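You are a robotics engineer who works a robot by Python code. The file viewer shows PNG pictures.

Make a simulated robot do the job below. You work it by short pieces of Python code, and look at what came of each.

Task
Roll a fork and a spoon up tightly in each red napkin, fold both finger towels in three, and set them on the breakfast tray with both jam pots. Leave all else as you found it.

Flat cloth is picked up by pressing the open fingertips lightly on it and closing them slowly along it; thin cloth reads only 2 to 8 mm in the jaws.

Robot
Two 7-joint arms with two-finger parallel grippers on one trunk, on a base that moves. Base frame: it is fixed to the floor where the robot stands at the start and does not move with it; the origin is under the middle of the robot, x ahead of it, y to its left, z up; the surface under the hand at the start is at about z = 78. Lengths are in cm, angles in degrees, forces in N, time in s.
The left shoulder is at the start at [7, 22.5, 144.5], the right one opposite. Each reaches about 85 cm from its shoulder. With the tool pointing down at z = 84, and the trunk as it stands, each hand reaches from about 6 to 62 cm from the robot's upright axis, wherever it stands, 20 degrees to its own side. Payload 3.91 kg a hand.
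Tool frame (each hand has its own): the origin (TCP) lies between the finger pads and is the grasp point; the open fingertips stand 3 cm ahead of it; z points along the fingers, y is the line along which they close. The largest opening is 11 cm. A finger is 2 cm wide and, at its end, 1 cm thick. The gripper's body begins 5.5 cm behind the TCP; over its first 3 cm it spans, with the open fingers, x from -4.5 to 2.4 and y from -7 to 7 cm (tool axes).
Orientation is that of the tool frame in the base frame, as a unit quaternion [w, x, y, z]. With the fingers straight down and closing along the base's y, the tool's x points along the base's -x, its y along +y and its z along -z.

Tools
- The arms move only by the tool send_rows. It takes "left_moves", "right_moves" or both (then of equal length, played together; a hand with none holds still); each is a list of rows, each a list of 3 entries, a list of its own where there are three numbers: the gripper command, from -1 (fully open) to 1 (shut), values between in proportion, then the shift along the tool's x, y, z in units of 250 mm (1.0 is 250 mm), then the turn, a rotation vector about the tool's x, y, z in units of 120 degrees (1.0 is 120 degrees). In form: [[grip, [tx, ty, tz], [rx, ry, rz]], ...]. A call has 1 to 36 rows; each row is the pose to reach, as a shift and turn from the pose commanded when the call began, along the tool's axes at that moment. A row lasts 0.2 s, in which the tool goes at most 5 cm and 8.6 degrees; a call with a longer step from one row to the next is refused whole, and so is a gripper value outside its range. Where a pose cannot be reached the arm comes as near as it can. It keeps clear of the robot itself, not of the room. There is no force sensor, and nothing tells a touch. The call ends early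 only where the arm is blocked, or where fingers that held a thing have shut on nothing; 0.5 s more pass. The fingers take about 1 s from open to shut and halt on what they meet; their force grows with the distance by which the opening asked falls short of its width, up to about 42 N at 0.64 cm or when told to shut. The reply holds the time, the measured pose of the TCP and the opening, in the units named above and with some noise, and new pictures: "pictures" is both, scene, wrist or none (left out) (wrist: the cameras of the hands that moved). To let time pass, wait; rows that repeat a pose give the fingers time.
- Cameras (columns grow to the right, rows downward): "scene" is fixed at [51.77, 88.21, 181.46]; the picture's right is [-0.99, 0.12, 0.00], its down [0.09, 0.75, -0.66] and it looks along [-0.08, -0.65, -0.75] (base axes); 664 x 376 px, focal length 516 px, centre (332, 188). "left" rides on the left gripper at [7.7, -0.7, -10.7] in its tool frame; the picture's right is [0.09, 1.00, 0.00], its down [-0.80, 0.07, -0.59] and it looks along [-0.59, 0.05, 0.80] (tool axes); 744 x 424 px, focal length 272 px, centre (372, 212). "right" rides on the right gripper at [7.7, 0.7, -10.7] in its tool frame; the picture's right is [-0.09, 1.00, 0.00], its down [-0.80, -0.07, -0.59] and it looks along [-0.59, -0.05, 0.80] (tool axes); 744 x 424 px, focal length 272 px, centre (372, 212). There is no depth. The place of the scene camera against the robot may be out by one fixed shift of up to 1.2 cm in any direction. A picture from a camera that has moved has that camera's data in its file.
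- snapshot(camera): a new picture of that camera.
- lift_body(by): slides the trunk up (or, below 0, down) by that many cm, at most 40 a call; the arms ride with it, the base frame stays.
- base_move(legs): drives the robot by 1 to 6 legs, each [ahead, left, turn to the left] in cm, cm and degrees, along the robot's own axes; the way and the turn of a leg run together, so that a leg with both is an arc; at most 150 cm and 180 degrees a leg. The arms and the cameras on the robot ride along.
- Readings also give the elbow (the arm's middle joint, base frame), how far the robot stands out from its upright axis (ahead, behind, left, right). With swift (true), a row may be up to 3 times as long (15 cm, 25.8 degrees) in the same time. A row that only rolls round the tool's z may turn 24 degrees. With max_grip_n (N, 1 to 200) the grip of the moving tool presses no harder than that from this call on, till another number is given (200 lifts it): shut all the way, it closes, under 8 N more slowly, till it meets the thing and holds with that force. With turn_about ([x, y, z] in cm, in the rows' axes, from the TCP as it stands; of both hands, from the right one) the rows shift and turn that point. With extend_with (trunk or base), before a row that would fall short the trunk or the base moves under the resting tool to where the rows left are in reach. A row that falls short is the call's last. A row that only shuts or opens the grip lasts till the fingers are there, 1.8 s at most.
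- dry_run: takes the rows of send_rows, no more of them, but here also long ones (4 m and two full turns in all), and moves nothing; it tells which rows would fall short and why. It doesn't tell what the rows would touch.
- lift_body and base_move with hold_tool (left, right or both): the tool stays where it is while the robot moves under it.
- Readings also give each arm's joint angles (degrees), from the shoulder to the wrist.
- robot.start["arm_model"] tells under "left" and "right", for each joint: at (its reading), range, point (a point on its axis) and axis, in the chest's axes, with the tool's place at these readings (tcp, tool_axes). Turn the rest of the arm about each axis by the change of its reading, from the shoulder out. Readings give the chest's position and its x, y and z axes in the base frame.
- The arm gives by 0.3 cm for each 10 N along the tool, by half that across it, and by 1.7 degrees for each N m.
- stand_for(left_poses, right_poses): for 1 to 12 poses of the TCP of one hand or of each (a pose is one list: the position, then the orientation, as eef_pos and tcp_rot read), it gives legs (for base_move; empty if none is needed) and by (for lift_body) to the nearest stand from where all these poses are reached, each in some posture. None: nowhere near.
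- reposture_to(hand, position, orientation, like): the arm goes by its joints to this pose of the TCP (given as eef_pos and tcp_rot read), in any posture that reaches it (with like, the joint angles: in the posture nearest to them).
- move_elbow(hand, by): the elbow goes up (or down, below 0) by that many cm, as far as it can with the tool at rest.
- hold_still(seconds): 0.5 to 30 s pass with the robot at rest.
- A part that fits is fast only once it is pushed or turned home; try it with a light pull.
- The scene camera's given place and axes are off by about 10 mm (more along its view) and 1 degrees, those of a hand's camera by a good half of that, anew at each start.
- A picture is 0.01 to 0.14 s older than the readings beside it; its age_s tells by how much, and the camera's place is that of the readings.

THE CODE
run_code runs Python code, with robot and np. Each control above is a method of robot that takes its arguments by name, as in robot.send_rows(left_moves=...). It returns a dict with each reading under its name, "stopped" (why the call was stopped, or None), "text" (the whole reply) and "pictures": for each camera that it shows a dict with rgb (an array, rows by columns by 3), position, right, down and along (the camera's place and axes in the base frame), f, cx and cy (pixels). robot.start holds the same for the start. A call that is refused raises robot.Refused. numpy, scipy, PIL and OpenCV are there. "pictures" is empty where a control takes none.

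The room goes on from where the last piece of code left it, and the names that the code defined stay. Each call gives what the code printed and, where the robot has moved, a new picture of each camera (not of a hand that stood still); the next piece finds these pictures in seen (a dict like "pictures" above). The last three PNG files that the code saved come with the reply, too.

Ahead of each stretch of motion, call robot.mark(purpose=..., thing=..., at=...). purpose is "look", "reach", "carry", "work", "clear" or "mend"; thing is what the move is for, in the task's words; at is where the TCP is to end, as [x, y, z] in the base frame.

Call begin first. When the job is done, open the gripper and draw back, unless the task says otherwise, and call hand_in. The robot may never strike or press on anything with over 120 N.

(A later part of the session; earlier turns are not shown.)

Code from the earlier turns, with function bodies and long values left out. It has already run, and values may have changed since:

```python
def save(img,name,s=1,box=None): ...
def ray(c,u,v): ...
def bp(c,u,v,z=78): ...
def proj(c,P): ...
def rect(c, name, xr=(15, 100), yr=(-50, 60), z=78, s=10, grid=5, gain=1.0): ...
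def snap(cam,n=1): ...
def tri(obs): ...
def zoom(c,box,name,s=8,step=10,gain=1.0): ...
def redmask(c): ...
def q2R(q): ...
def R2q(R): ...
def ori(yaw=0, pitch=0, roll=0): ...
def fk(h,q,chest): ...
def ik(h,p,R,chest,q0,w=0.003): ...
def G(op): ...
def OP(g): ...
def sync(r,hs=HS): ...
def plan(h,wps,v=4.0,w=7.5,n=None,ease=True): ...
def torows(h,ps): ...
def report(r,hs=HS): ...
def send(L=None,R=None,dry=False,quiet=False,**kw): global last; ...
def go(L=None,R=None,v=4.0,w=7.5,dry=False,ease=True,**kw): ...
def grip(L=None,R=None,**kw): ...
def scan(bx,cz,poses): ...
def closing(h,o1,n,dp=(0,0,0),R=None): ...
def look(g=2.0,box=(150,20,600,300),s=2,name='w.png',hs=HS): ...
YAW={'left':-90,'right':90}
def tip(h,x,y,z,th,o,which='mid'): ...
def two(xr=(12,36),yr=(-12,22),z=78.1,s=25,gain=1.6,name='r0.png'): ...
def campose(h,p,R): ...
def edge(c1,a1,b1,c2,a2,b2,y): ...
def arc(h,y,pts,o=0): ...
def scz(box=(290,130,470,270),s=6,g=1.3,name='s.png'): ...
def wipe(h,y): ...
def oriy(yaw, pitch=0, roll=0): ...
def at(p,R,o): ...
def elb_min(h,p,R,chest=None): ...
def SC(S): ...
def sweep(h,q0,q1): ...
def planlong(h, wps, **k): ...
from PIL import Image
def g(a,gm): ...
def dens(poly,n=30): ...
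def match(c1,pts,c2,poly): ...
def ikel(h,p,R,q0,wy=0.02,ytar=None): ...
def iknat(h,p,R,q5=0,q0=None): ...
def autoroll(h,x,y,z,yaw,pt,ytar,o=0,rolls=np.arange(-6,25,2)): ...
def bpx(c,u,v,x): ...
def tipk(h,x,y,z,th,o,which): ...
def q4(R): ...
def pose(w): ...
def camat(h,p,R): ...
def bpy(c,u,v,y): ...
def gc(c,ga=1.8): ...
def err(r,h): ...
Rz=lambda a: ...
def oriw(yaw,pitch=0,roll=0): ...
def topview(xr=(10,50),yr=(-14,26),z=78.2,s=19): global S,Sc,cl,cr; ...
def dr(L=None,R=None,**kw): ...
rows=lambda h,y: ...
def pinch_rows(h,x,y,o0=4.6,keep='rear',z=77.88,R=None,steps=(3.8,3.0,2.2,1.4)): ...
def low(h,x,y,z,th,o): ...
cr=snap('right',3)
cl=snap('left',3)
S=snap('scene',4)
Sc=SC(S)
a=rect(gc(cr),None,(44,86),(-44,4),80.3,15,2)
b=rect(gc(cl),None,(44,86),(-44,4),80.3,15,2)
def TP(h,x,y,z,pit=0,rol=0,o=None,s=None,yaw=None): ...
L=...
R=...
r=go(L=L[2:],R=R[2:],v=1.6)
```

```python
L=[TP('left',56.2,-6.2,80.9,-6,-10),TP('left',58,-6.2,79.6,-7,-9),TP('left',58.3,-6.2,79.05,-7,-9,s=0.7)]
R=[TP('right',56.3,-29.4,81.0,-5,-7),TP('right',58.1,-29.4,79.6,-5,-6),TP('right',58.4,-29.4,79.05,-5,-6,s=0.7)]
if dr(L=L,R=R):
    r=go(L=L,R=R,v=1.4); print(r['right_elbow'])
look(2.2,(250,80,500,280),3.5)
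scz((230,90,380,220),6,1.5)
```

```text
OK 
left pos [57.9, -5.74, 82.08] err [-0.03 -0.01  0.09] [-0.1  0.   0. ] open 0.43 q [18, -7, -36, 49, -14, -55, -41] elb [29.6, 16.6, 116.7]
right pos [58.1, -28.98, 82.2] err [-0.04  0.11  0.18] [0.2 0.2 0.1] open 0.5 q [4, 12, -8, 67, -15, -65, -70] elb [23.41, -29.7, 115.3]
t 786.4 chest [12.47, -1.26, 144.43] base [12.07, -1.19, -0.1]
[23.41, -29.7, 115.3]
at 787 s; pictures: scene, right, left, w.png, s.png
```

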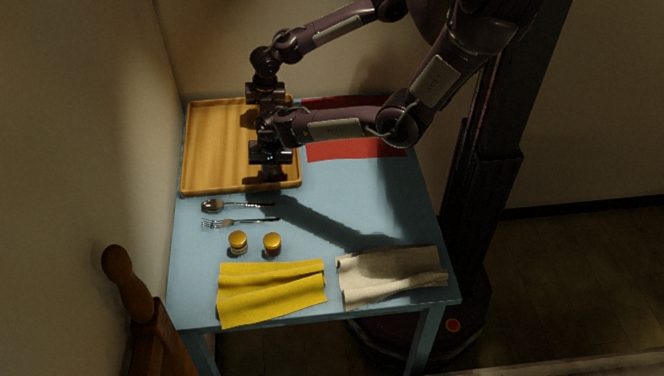

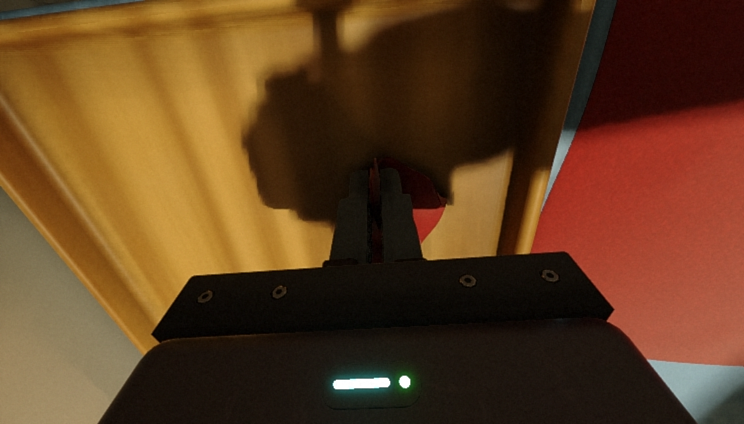

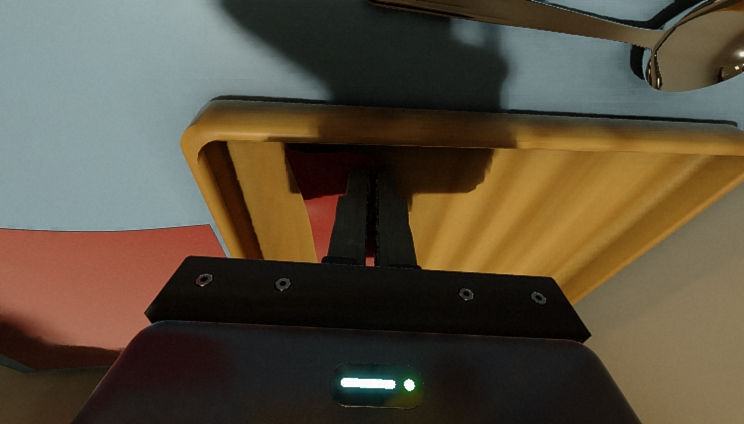

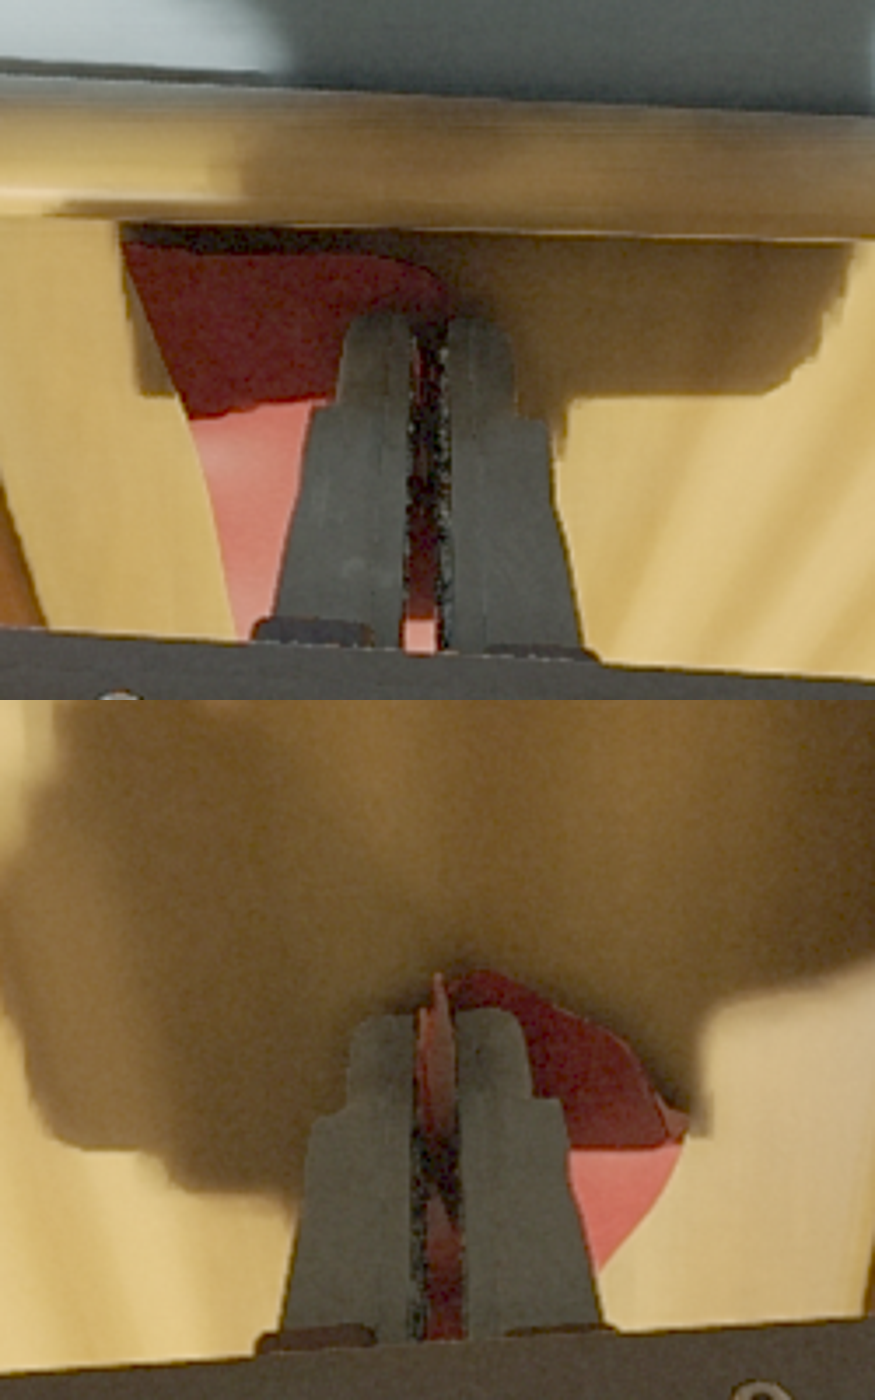

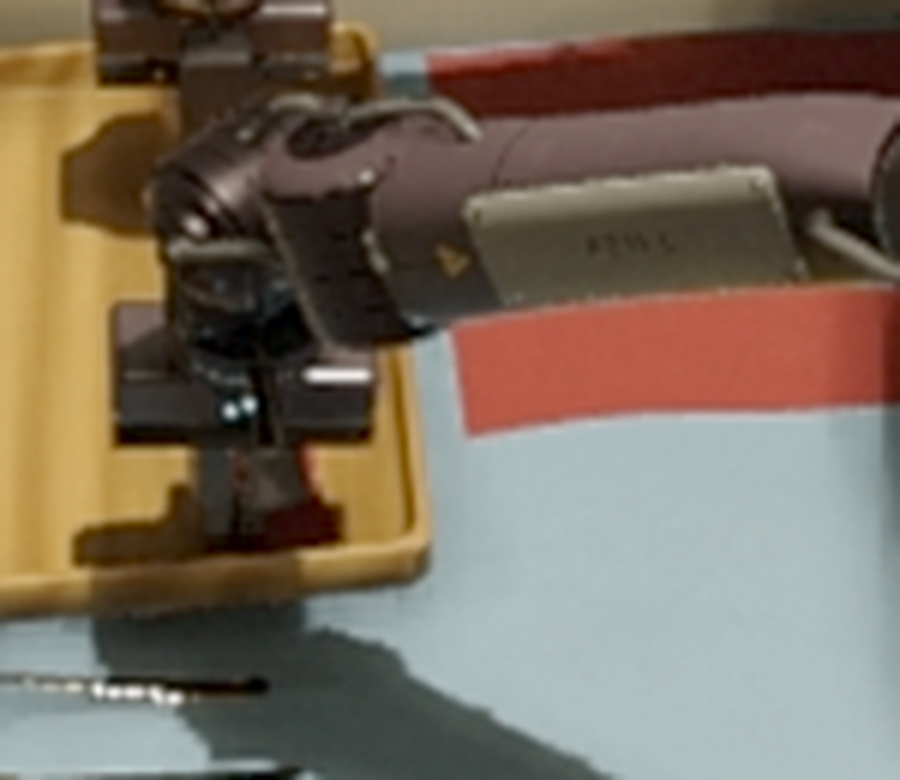

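```python
robot.mark(purpose='clear',thing='rolled napkin',at=[50,-2,95])
L=[TP('left',58.3,-6.2,79.45,-7,-9)]; R=[TP('right',58.4,-29.4,79.5,-5,-6)]
r=go(L=L,R=R,v=1,quiet=True)
r=grip(L=3.2,R=3.2,quiet=True)
L=[TP('left',58,-5.6,83,-7,-9,3.2),TP('left',55,-2.5,90,-4,-5,3.2)]; R=[TP('right',58.2,-29.4,83,-5,-6,3.2),TP('right',55,-28,90,-3,-6,3.2)]
if dr(L=L,R=R): r=go(L=L,R=R,v=3); print(r['right_elbow'])
look(2.0,(200,20,600,300),2.5)
topview((46,68),(-36,0),79.8,22)
```

```text
OK 
left pos [54.74, -2.17, 92.98] err [-0.05  0.07 -0.  ] [-0.  -0.   0.2] open 3.22 q [6, -2, -29, 83, -24, -82, -37] elb [23.7, 19.3, 114.8]
right pos [54.77, -27.66, 93.02] err [-0.07  0.03  0.04] [-0.   0.1  0.2] open 3.2 q [-6, 7, 2, 95, -21, -86, -70] elb [18.0, -27.5, 114.6]
t 795.0 chest [12.43, -1.28, 144.38] base [12.07, -1.19, -0.1]
[18.0, -27.5, 114.6]
at 795 s; pictures: scene, right, left, w.png, r.png, s.png
```

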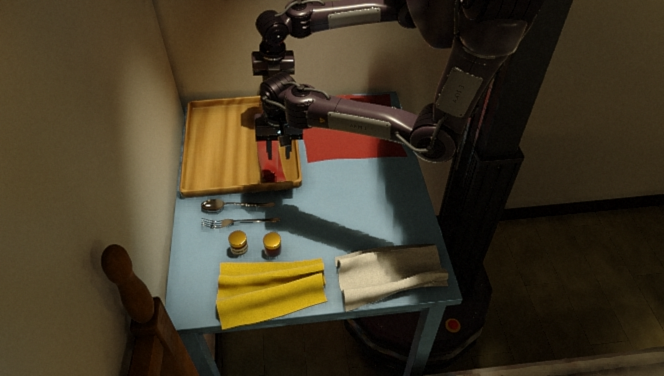

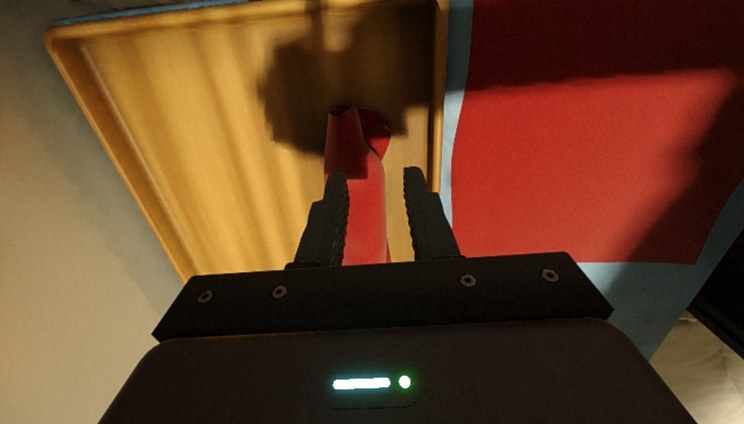

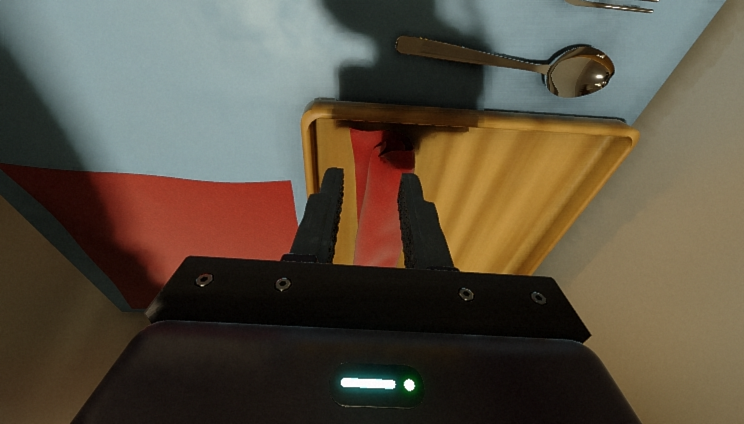

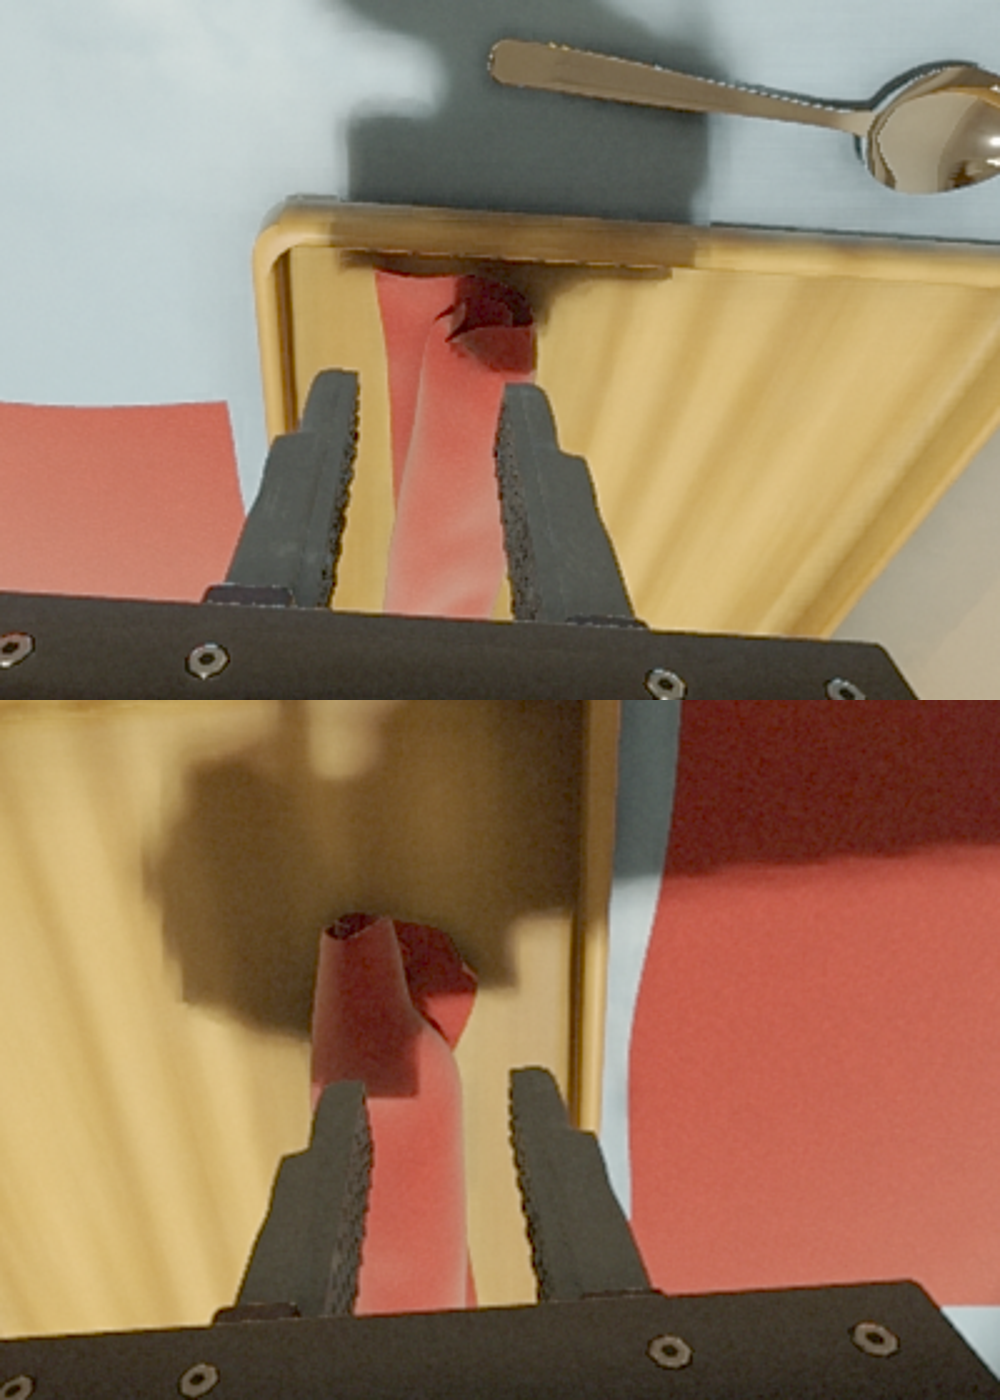

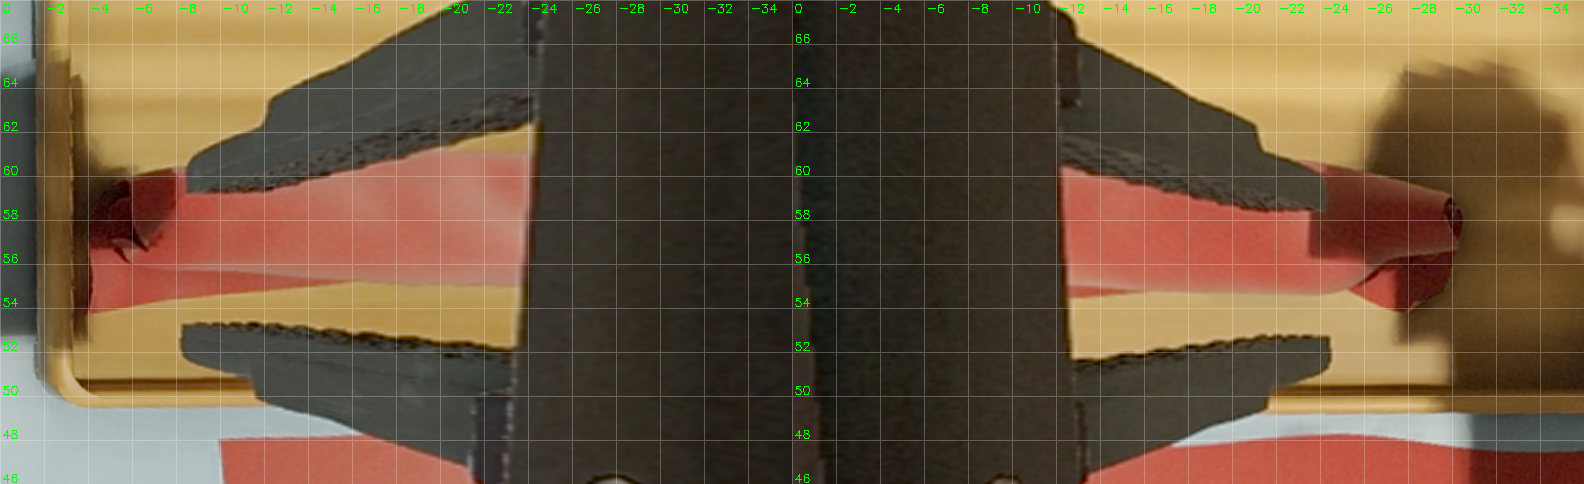

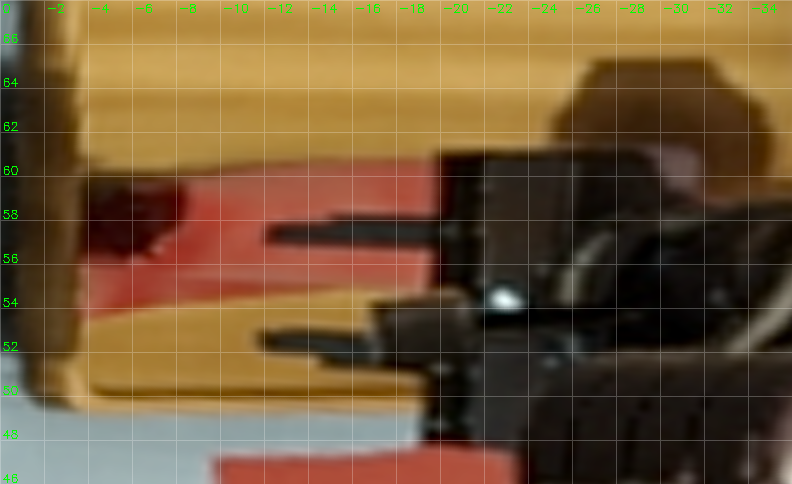

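```python
a=rect(gc(cr),None,(12,52),(-42,-4),78.1,16,2); b=rect(gc(cl),None,(12,52),(-42,-4),78.1,16,2)
Image.fromarray(np.hstack([a,b])).save('r.png')
a=rect(gc(cl),None,(50,82),(-4,24),78.8,22,2); b=rect(gc(Sc,1.3),None,(50,82),(-4,24),78.8,22,2)
Image.fromarray(np.hstack([a,b])).save('s.png')
for rol in (0,-8,-14):
    print(rol,end=' ')
    dr(L=[TP('left',42,-9,87,0,rol,10.5),TP('left',33.6,-12.6,81,0,rol,10.5),TP('left',33.6,-12.6,78.05,0,rol,10.5),TP('left',30.7,1.7,78,0,0,10.5),TP('left',27.8,16,77.97,0,0,10.5)])
```

```text
0 OK 
-8 OK 
-14 OK
at 795 s; pictures: scene, r.png, s.png
```

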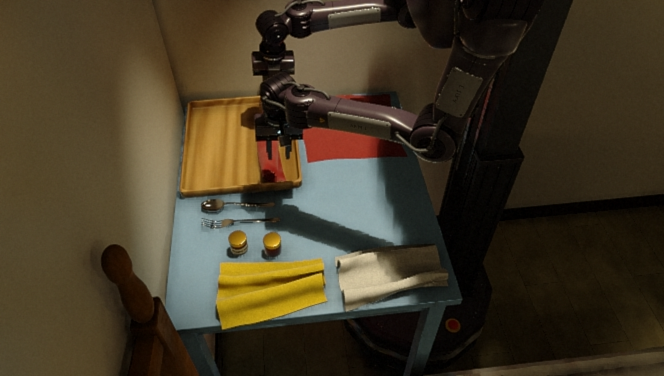

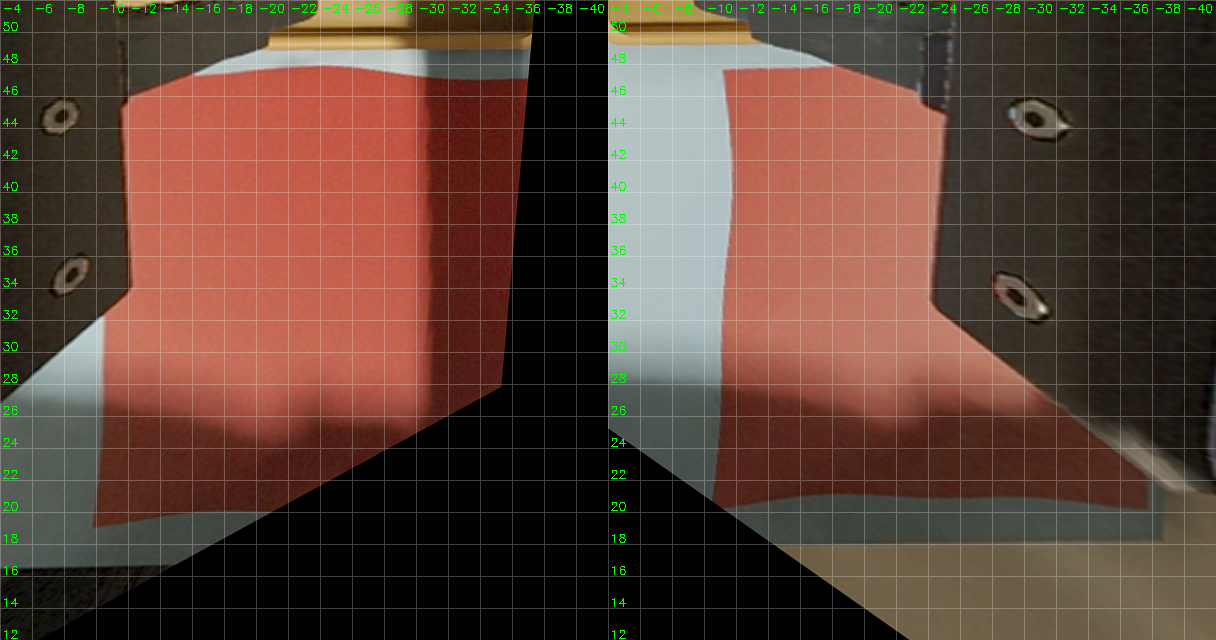

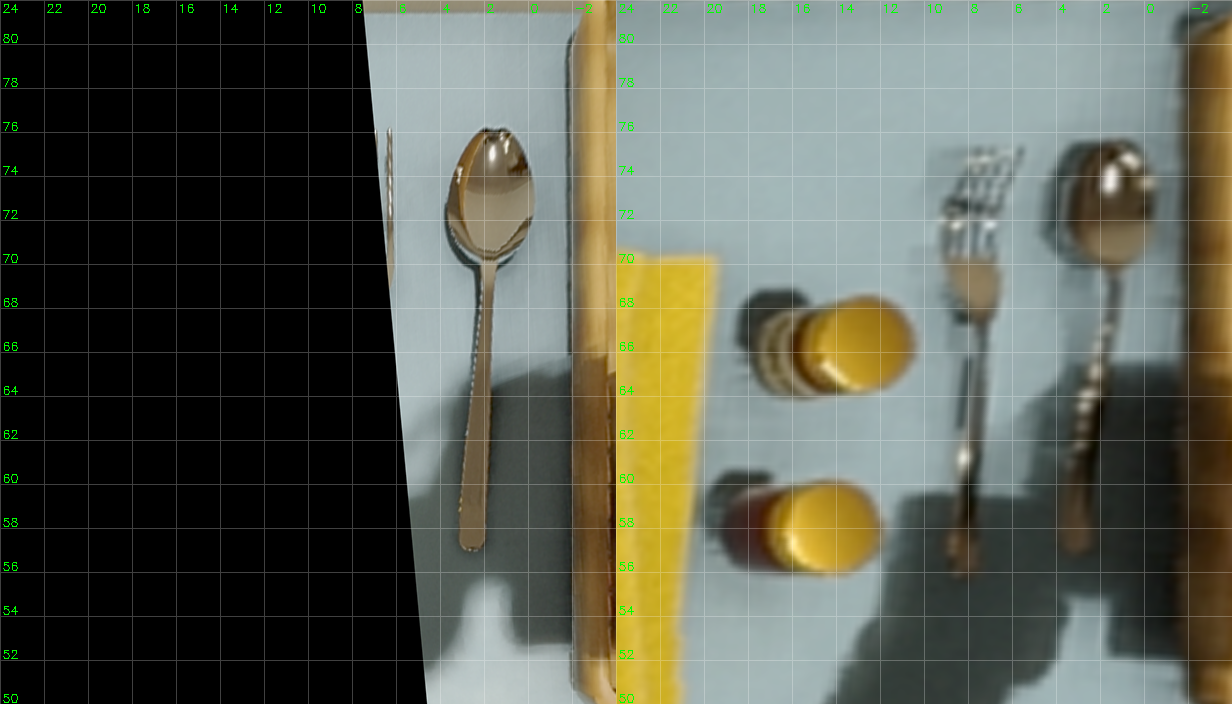

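```python
robot.mark(purpose='reach',thing='red napkin',at=[33.5,-13,81])
L=[TP('left',43,-8,88,0,-2,8),TP('left',34.2,-12.7,82,0,0,10.6),TP('left',33.5,-13,77.97,0,0,10.6,s=1.6)]
if dr(L=L): r=go(L=L,v=4)
robot.mark(purpose='carry',thing='red napkin',at=[27.8,15.6,81])
L=[TP('left',31.7,-3,77.97,0,0,10.6)]
r=go(L=L,v=2)
scz((280,80,480,270),4.5,1.4)
```

```text
OK 
left pos [33.51, -13.06, 81.14] err [ 0.01 -0.06  0.17] [-0.2 -0.  -0. ] open 10.62 q [4, -3, -69, 66, -6, -69, -15] elb [21.7, 18.0, 114.6]
t 797.4 chest [12.36, -1.33, 144.4] base [12.07, -1.19, -0.1]
left pos [31.74, -3.03, 81.14] err [ 0.04 -0.03  0.17] [-0.3 -0.   0.1] open 10.62 q [-3, 15, -65, 84, -10, -68, -15] elb [18.4, 27.2, 114.9]
t 799.1 chest [12.35, -1.26, 144.39] base [12.07, -1.19, -0.1]
at 799 s; pictures: scene, left, s.png
```

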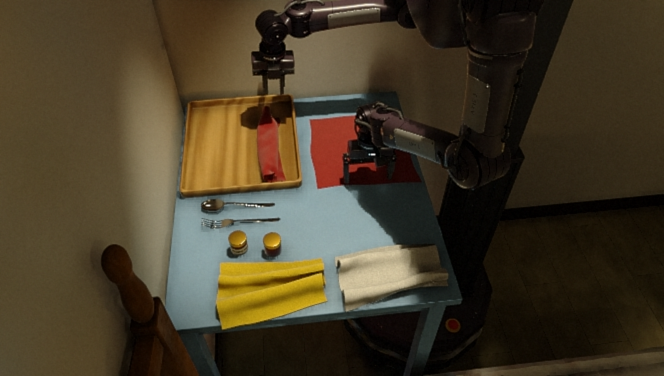

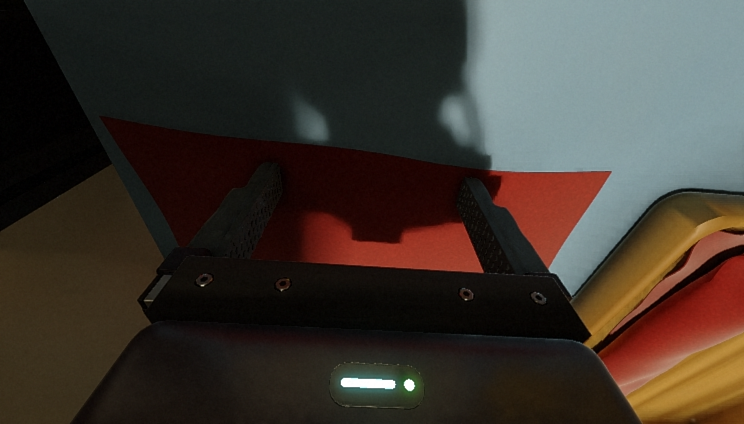

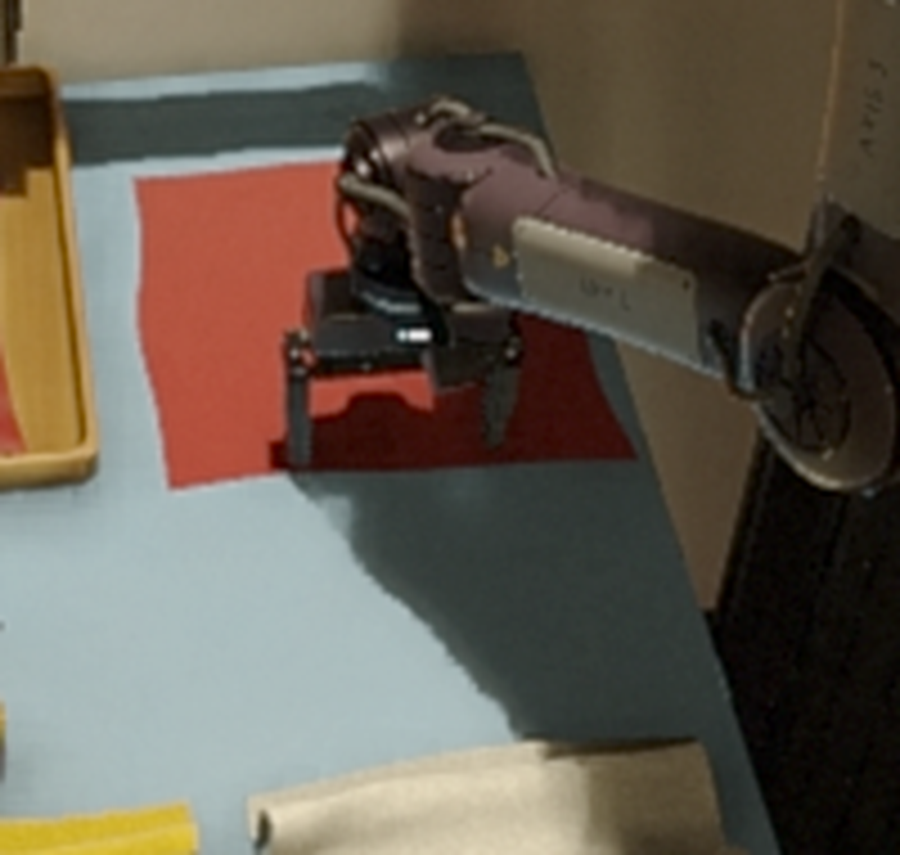

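```python
L=[TP('left',29.4,8,77.97,0,0,10.6),TP('left',27.3,15.4,77.97,0,0,10.6)]
if dr(L=L): r=go(L=L,v=2.2)
robot.mark(purpose='reach',thing='fork',at=[60,8,90])
L=[TP('left',27.6,15.3,81,0,0,10.6),TP('left',38,12,88,0,0,5,yaw=-60),TP('left',54,8.5,89,-5,0,2.4,yaw=-15),TP('left',62,8,87,-10,0,2.4,yaw=0)]
R=[TP('right',46,-24,93,0,0,3.2)]
dr(L=L,R=R)
for pit in (0,-8,-15,-22):
    print(pit,end=' '); dr(L=L+[TP('left',65.6,7.8,78.5,pit,0,2.4,yaw=0)],R=R)
```

```text
OK 
left pos [27.33, 15.29, 81.14] err [ 0.03 -0.11  0.17] [-0.3 -0.  -0. ] open 10.62 q [-16, 43, -55, 101, -15, -54, -13] elb [13.69, 40.6, 121.9]
t 801.6 chest [12.32, -1.19, 144.39] base [12.07, -1.19, -0.1]
OK 
0 OK 
-8 OK 
-15 OK 
-22 OK
at 802 s; pictures: scene, left
```

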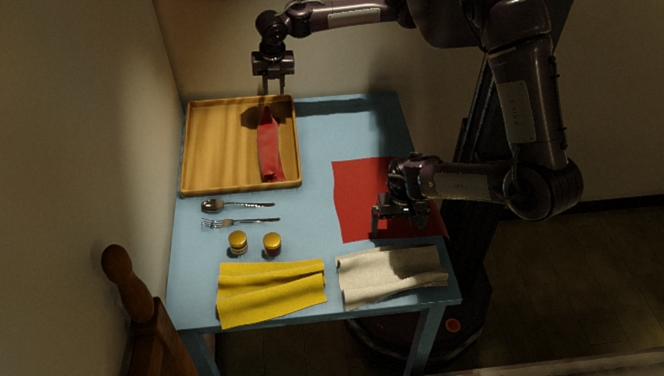

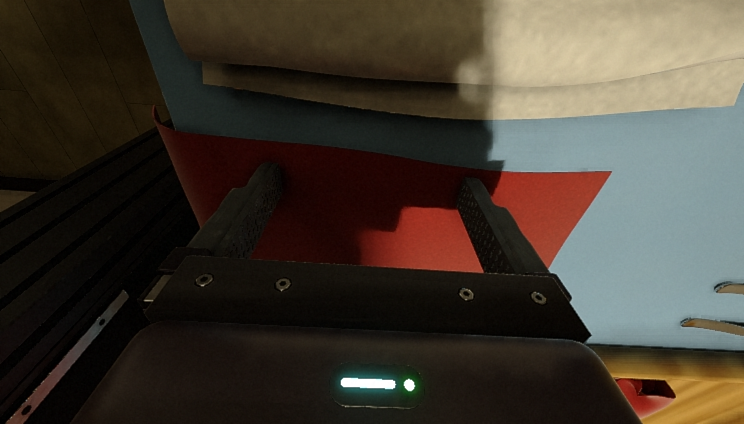

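```python
L=[TP('left',27.6,15.3,81,0,0,10.6),TP('left',38,12,87,0,0,5,yaw=-60),TP('left',54,8.5,87,-3,0,2.4,yaw=-15),TP('left',64.5,7.8,84,-5,0,2.4,yaw=0)]
if dr(L=L): r=go(L=L,v=4.2)
cl=snap('left',3); S=snap('scene',4); Sc=SC(S)
a=rect(gc(cl),None,(52,80),(-2,22),79.0,26,2); b=rect(gc(Sc,1.3),None,(52,80),(-2,22),79.0,26,2)
Image.fromarray(np.hstack([a,b])).save('r.png')
rect(gc(Sc,1.3),'s.png',(10,46),(-14,24),78.1,20,2);
```

```text
OK 
left pos [64.2, 7.88, 87.02] err [-0.04  0.08  0.03] [ 0.1 -0.2  0.3] open 5.22 q [18, -1, -21, 60, -12, -71, 32] elb [30.0, 20.3, 116.4]
t 805.6 chest [12.5, -1.24, 144.38] base [12.07, -1.19, -0.1]
at 806 s; pictures: scene, left, r.png, s.png
```

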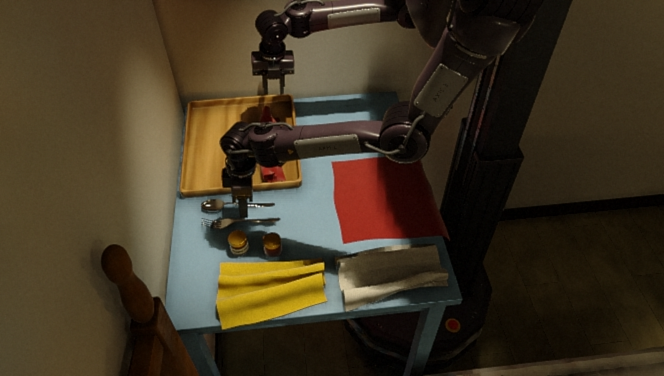

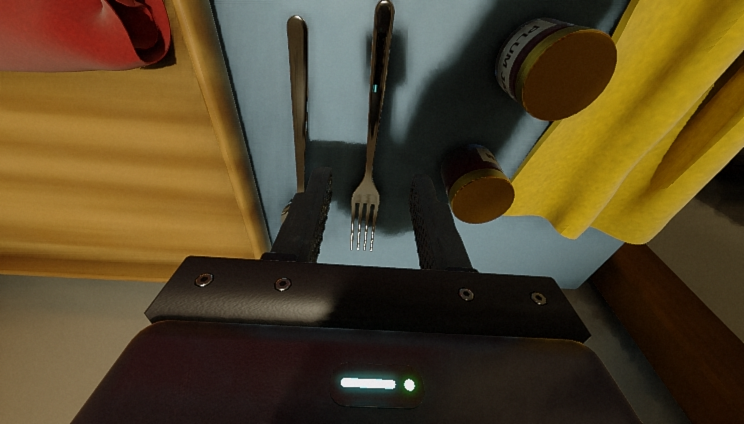

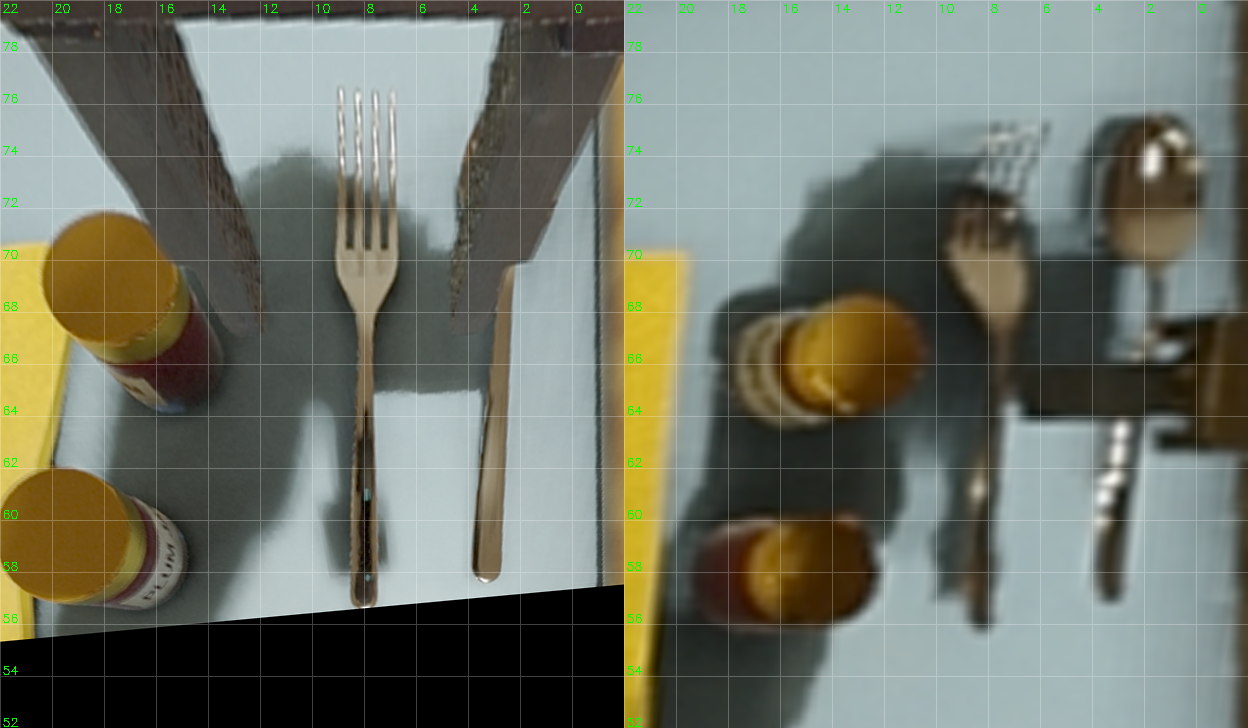

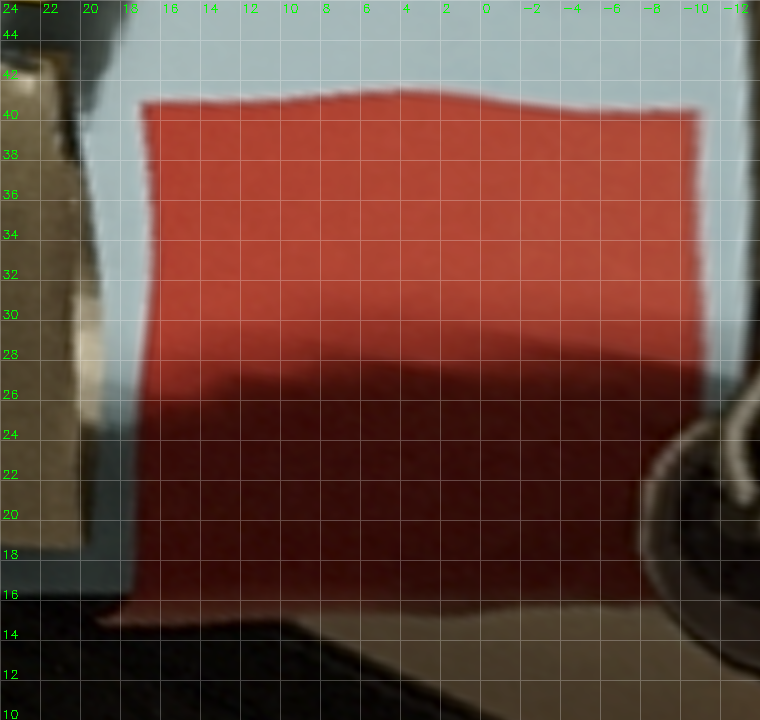

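```python
L=[TP('left',65.6,7.95,81,-5,0,2.4,yaw=0),TP('left',65.8,7.95,78.4,-5,0,2.4,s=1.6,yaw=0)]
if dr(L=L):
    robot.mark(purpose='reach',thing='fork',at=[65.6,7.95,81.4])
    r=go(L=L,v=2.2); r=grip(L=0,max_grip_n=15)
    if 0.4<r['left_opening']<1.0 and not r['stopped']:
        Rg=ori(0,-5,0)
        def HP(x,y,z,dyaw,s=None):
            R=Rz(dyaw)*Rg; w=(at((x,y,z),R,0)[0],R,None); return w+((s,) if s else ())
        L=[HP(64.5,7.7,83,0),HP(55,5.5,86,-15),HP(41,3.6,85.5,-62),HP(30,3.2,82.5,-88),HP(28.7,3.2,80.5,-90),HP(28.7,3.2,78.6,-90,1.4)]
        robot.mark(purpose='carry',thing='fork',at=[28.7,3.4,81.6])
        if dr(L=L): r=go(L=L,v=3.8)
look(2.0,(150,0,600,300),2,hs=['left'])
topview((12,44),(-14,22),78.4,20)
```

```text
OK 
left pos [65.56, 7.98, 81.44] err [0.02 0.03 0.05] [-0.1 -0.  -0.1] open 2.52 q [27, -4, -22, 37, -9, -58, 29] elb [34.2, 18.6, 118.6]
t 808.8 chest [12.57, -1.26, 144.38] base [12.07, -1.19, -0.1]
left pos [65.6, 7.97, 81.41] err [0.06 0.02 0.02] [ 0.1 -0.  -0.2] open 0.61 q [27, -4, -22, 36, -9, -58, 29] elb [34.3, 18.5, 118.6]
t 810.8 chest [12.57, -1.26, 144.38] base [12.07, -1.19, -0.1]
OK 
left pos [28.67, 3.53, 81.55] err [-0.03  0.07 -0.04] [-0.2 -0.2  0.2] open 0.61 q [-3, 31, -69, 95, -18, -58, -2] elb [18.4, 35.0, 117.6]
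t 815.0 chest [12.37, -1.19, 144.38] base [12.07, -1.19, -0.1]
at 815 s; pictures: scene, left, w.png, r.png, s.png
```

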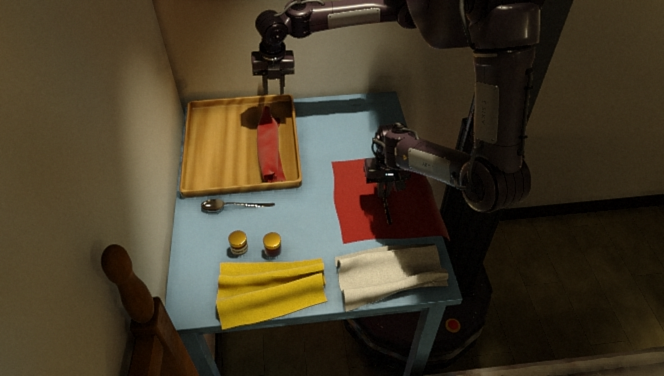

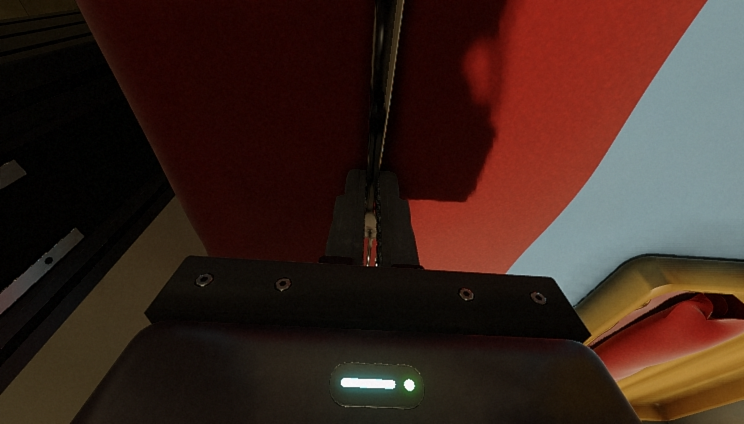

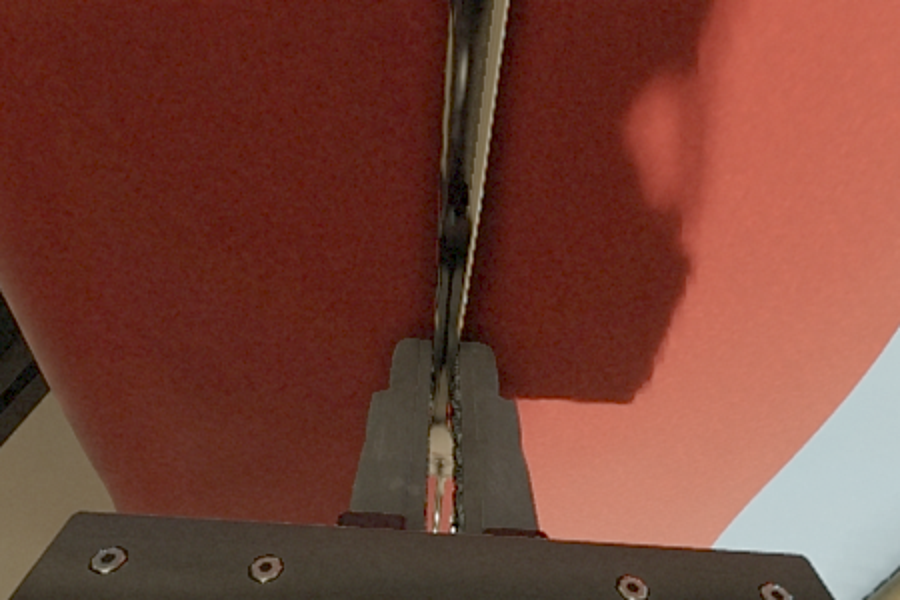

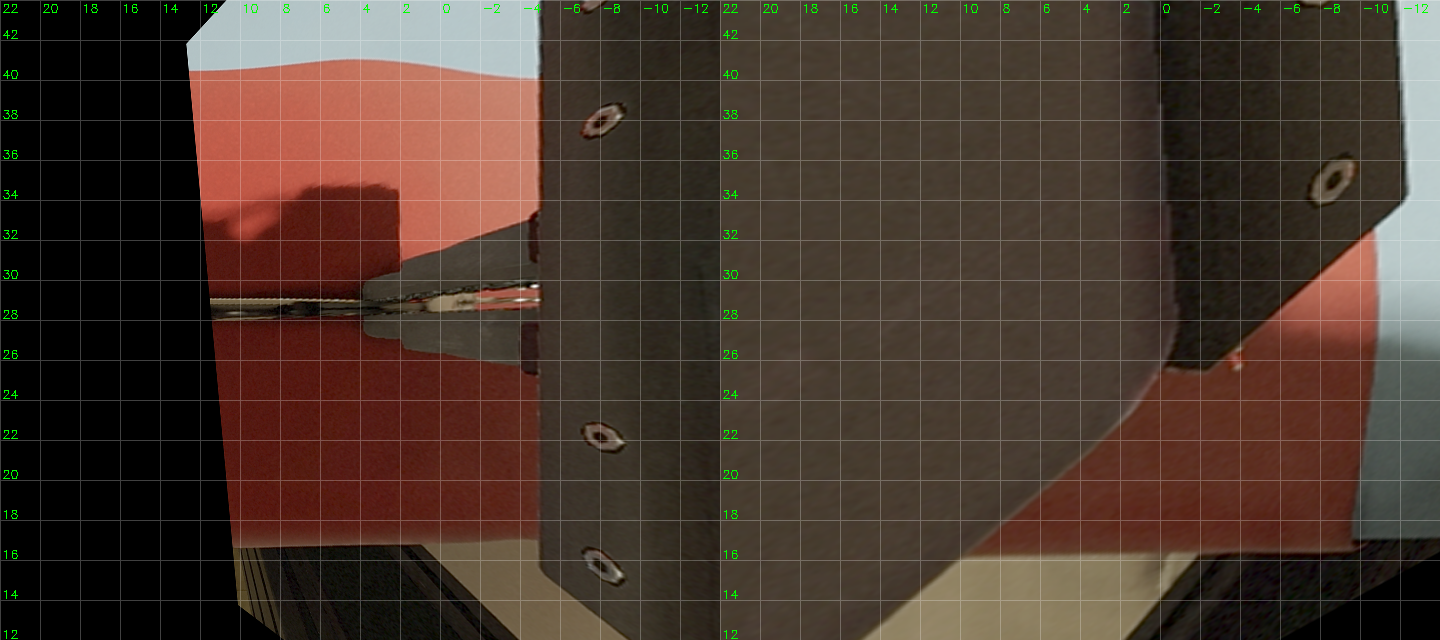

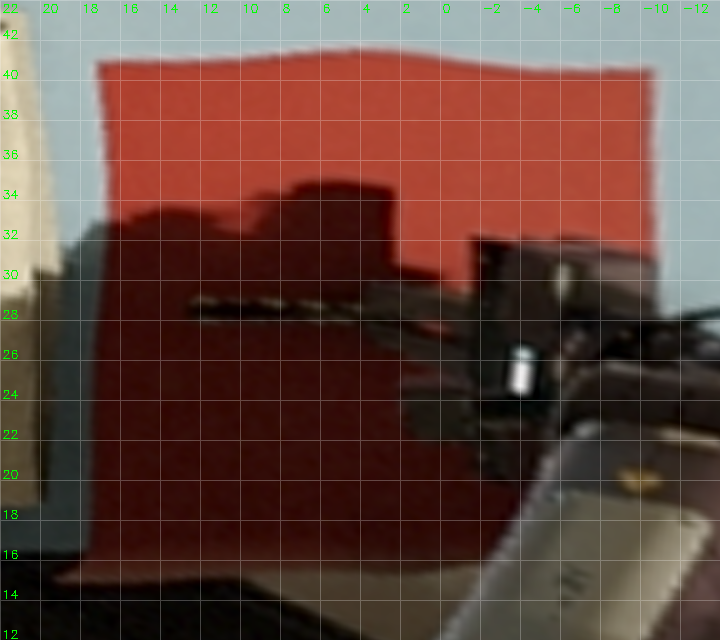

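```python
grip(L=2.4,quiet=True)
robot.mark(purpose='reach',thing='spoon',at=[66.7,2.5,84])
Rg=ori(-4.6,-7,0)
L=[TP('left',29.2,3.3,82,0,-5,2.4),TP('left',41,3,86,-2,-3,2.4,yaw=-62),TP('left',55,2.6,86,-5,0,2.4,yaw=-20),TP('left',66.3,2.55,82.3,-7,0,2.4,yaw=-4.6)]
if dr(L=L+[TP('left',67.1,2.5,78.4,-7,0,2.4,yaw=-4.6)]): r=go(L=L,v=4.2)
cl=snap('left',3)
rect(gc(cl),'r.png',(54,80),(-6,12),79.2,30,2)
S=snap('scene',4); Sc=SC(S); rect(gc(Sc,1.3),'s.png',(10,46),(-14,24),78.6,20,2);
```

```text
OK 
left pos [65.94, 2.49, 85.34] err [ 0.01 -0.06  0.06] [-0.2  0.  -0.1] open 2.41 q [25, -6, -27, 45, -7, -64, 29] elb [33.4, 17.2, 118.3]
t 819.7 chest [12.59, -1.29, 144.38] base [12.07, -1.19, -0.1]
at 820 s; pictures: scene, left, r.png, s.png
```

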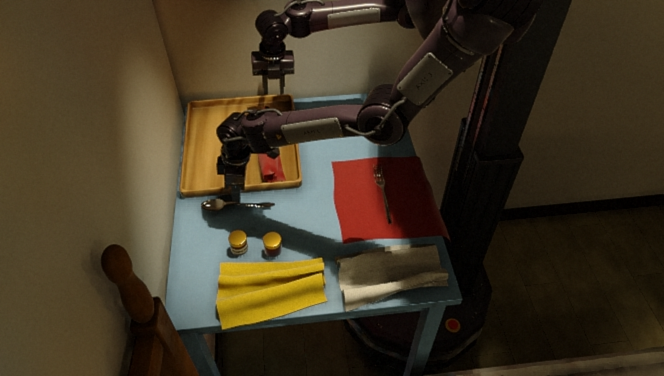

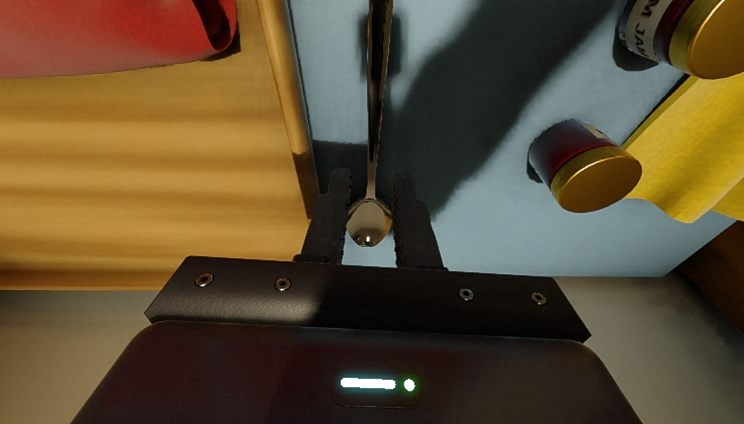

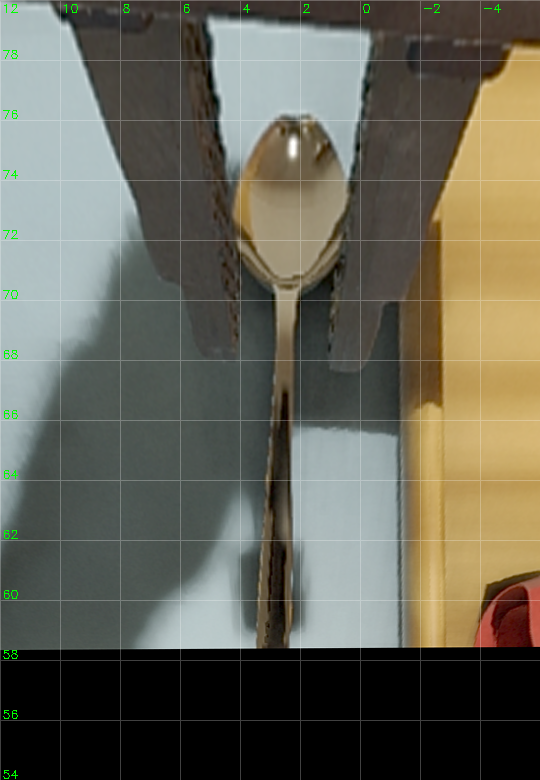

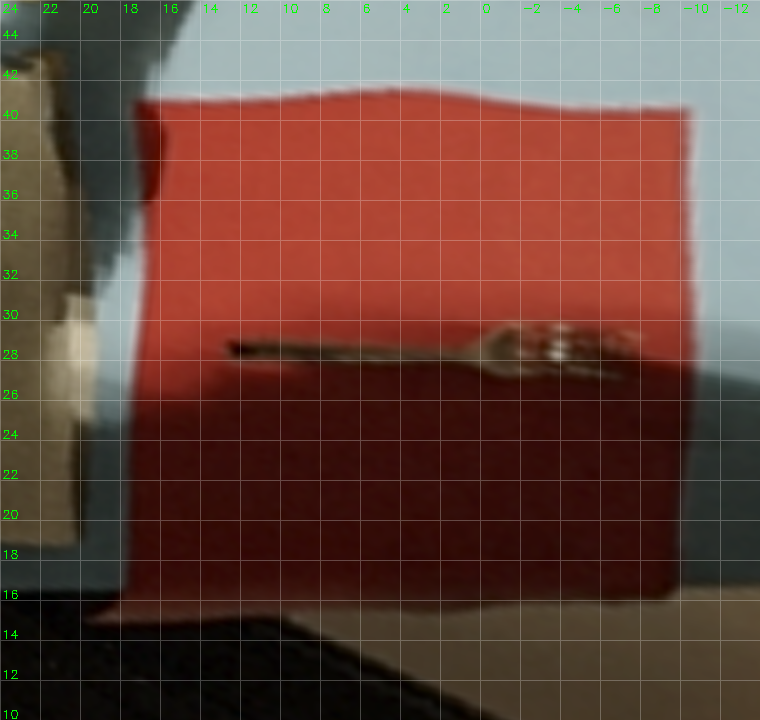

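```python
Rg=ori(-2.4,-7,0)
L=[(at((67.55,2.55,78.42),Rg,0)[0],Rg,2.4)]
if dr(L=L):
    r=go(L=L,v=1.8); r=grip(L=0,max_grip_n=15)
    if 0.4<r['left_opening']<1.0 and not r['stopped']:
        L=[HP(66.3,2.7,83,0),HP(56,3.0,86,-13),HP(41,3.1,86,-60),HP(30,3.1,83.4,-85.6),HP(28.65,3.1,81.2,-87.6,1.8)]
        robot.mark(purpose='carry',thing='spoon',at=[28.65,3.4,82.5])
        if dr(L=L): r=go(L=L,v=3.8)
look(2.2,(250,0,500,300),3,hs=['left'])
topview((20,40),(-10,20),80,25)
```

```text
OK 
left pos [67.28, 2.42, 81.41] err [ 0.1  -0.13  0.01] [-0.1 -0.1 -0. ] open 2.41 q [40, -13, -25, 12, -4, -47, 29] elb [39.1, 13.6, 123.5]
t 821.2 chest [12.58, -1.3, 144.47] base [12.07, -1.19, -0.1]
left pos [67.25, 2.41, 81.35] err [ 0.07 -0.14 -0.05] [ 0.1 -0.1 -0. ] open 0.58 q [40, -14, -25, 12, -5, -47, 29] elb [39.2, 13.5, 123.5]
t 823.0 chest [12.58, -1.3, 144.39] base [12.07, -1.19, -0.1]
OK 
left pos [28.57, 3.53, 84.26] err [-0.06  0.06  0.08] [-0.1 -0.3 -0.1] open 0.58 q [2, 35, -74, 101, -24, -58, 9] elb [20.7, 36.9, 118.8]
t 827.0 chest [12.38, -1.18, 144.42] base [12.07, -1.19, -0.1]
at 827 s; pictures: scene, left, w.png, r.png, s.png
```

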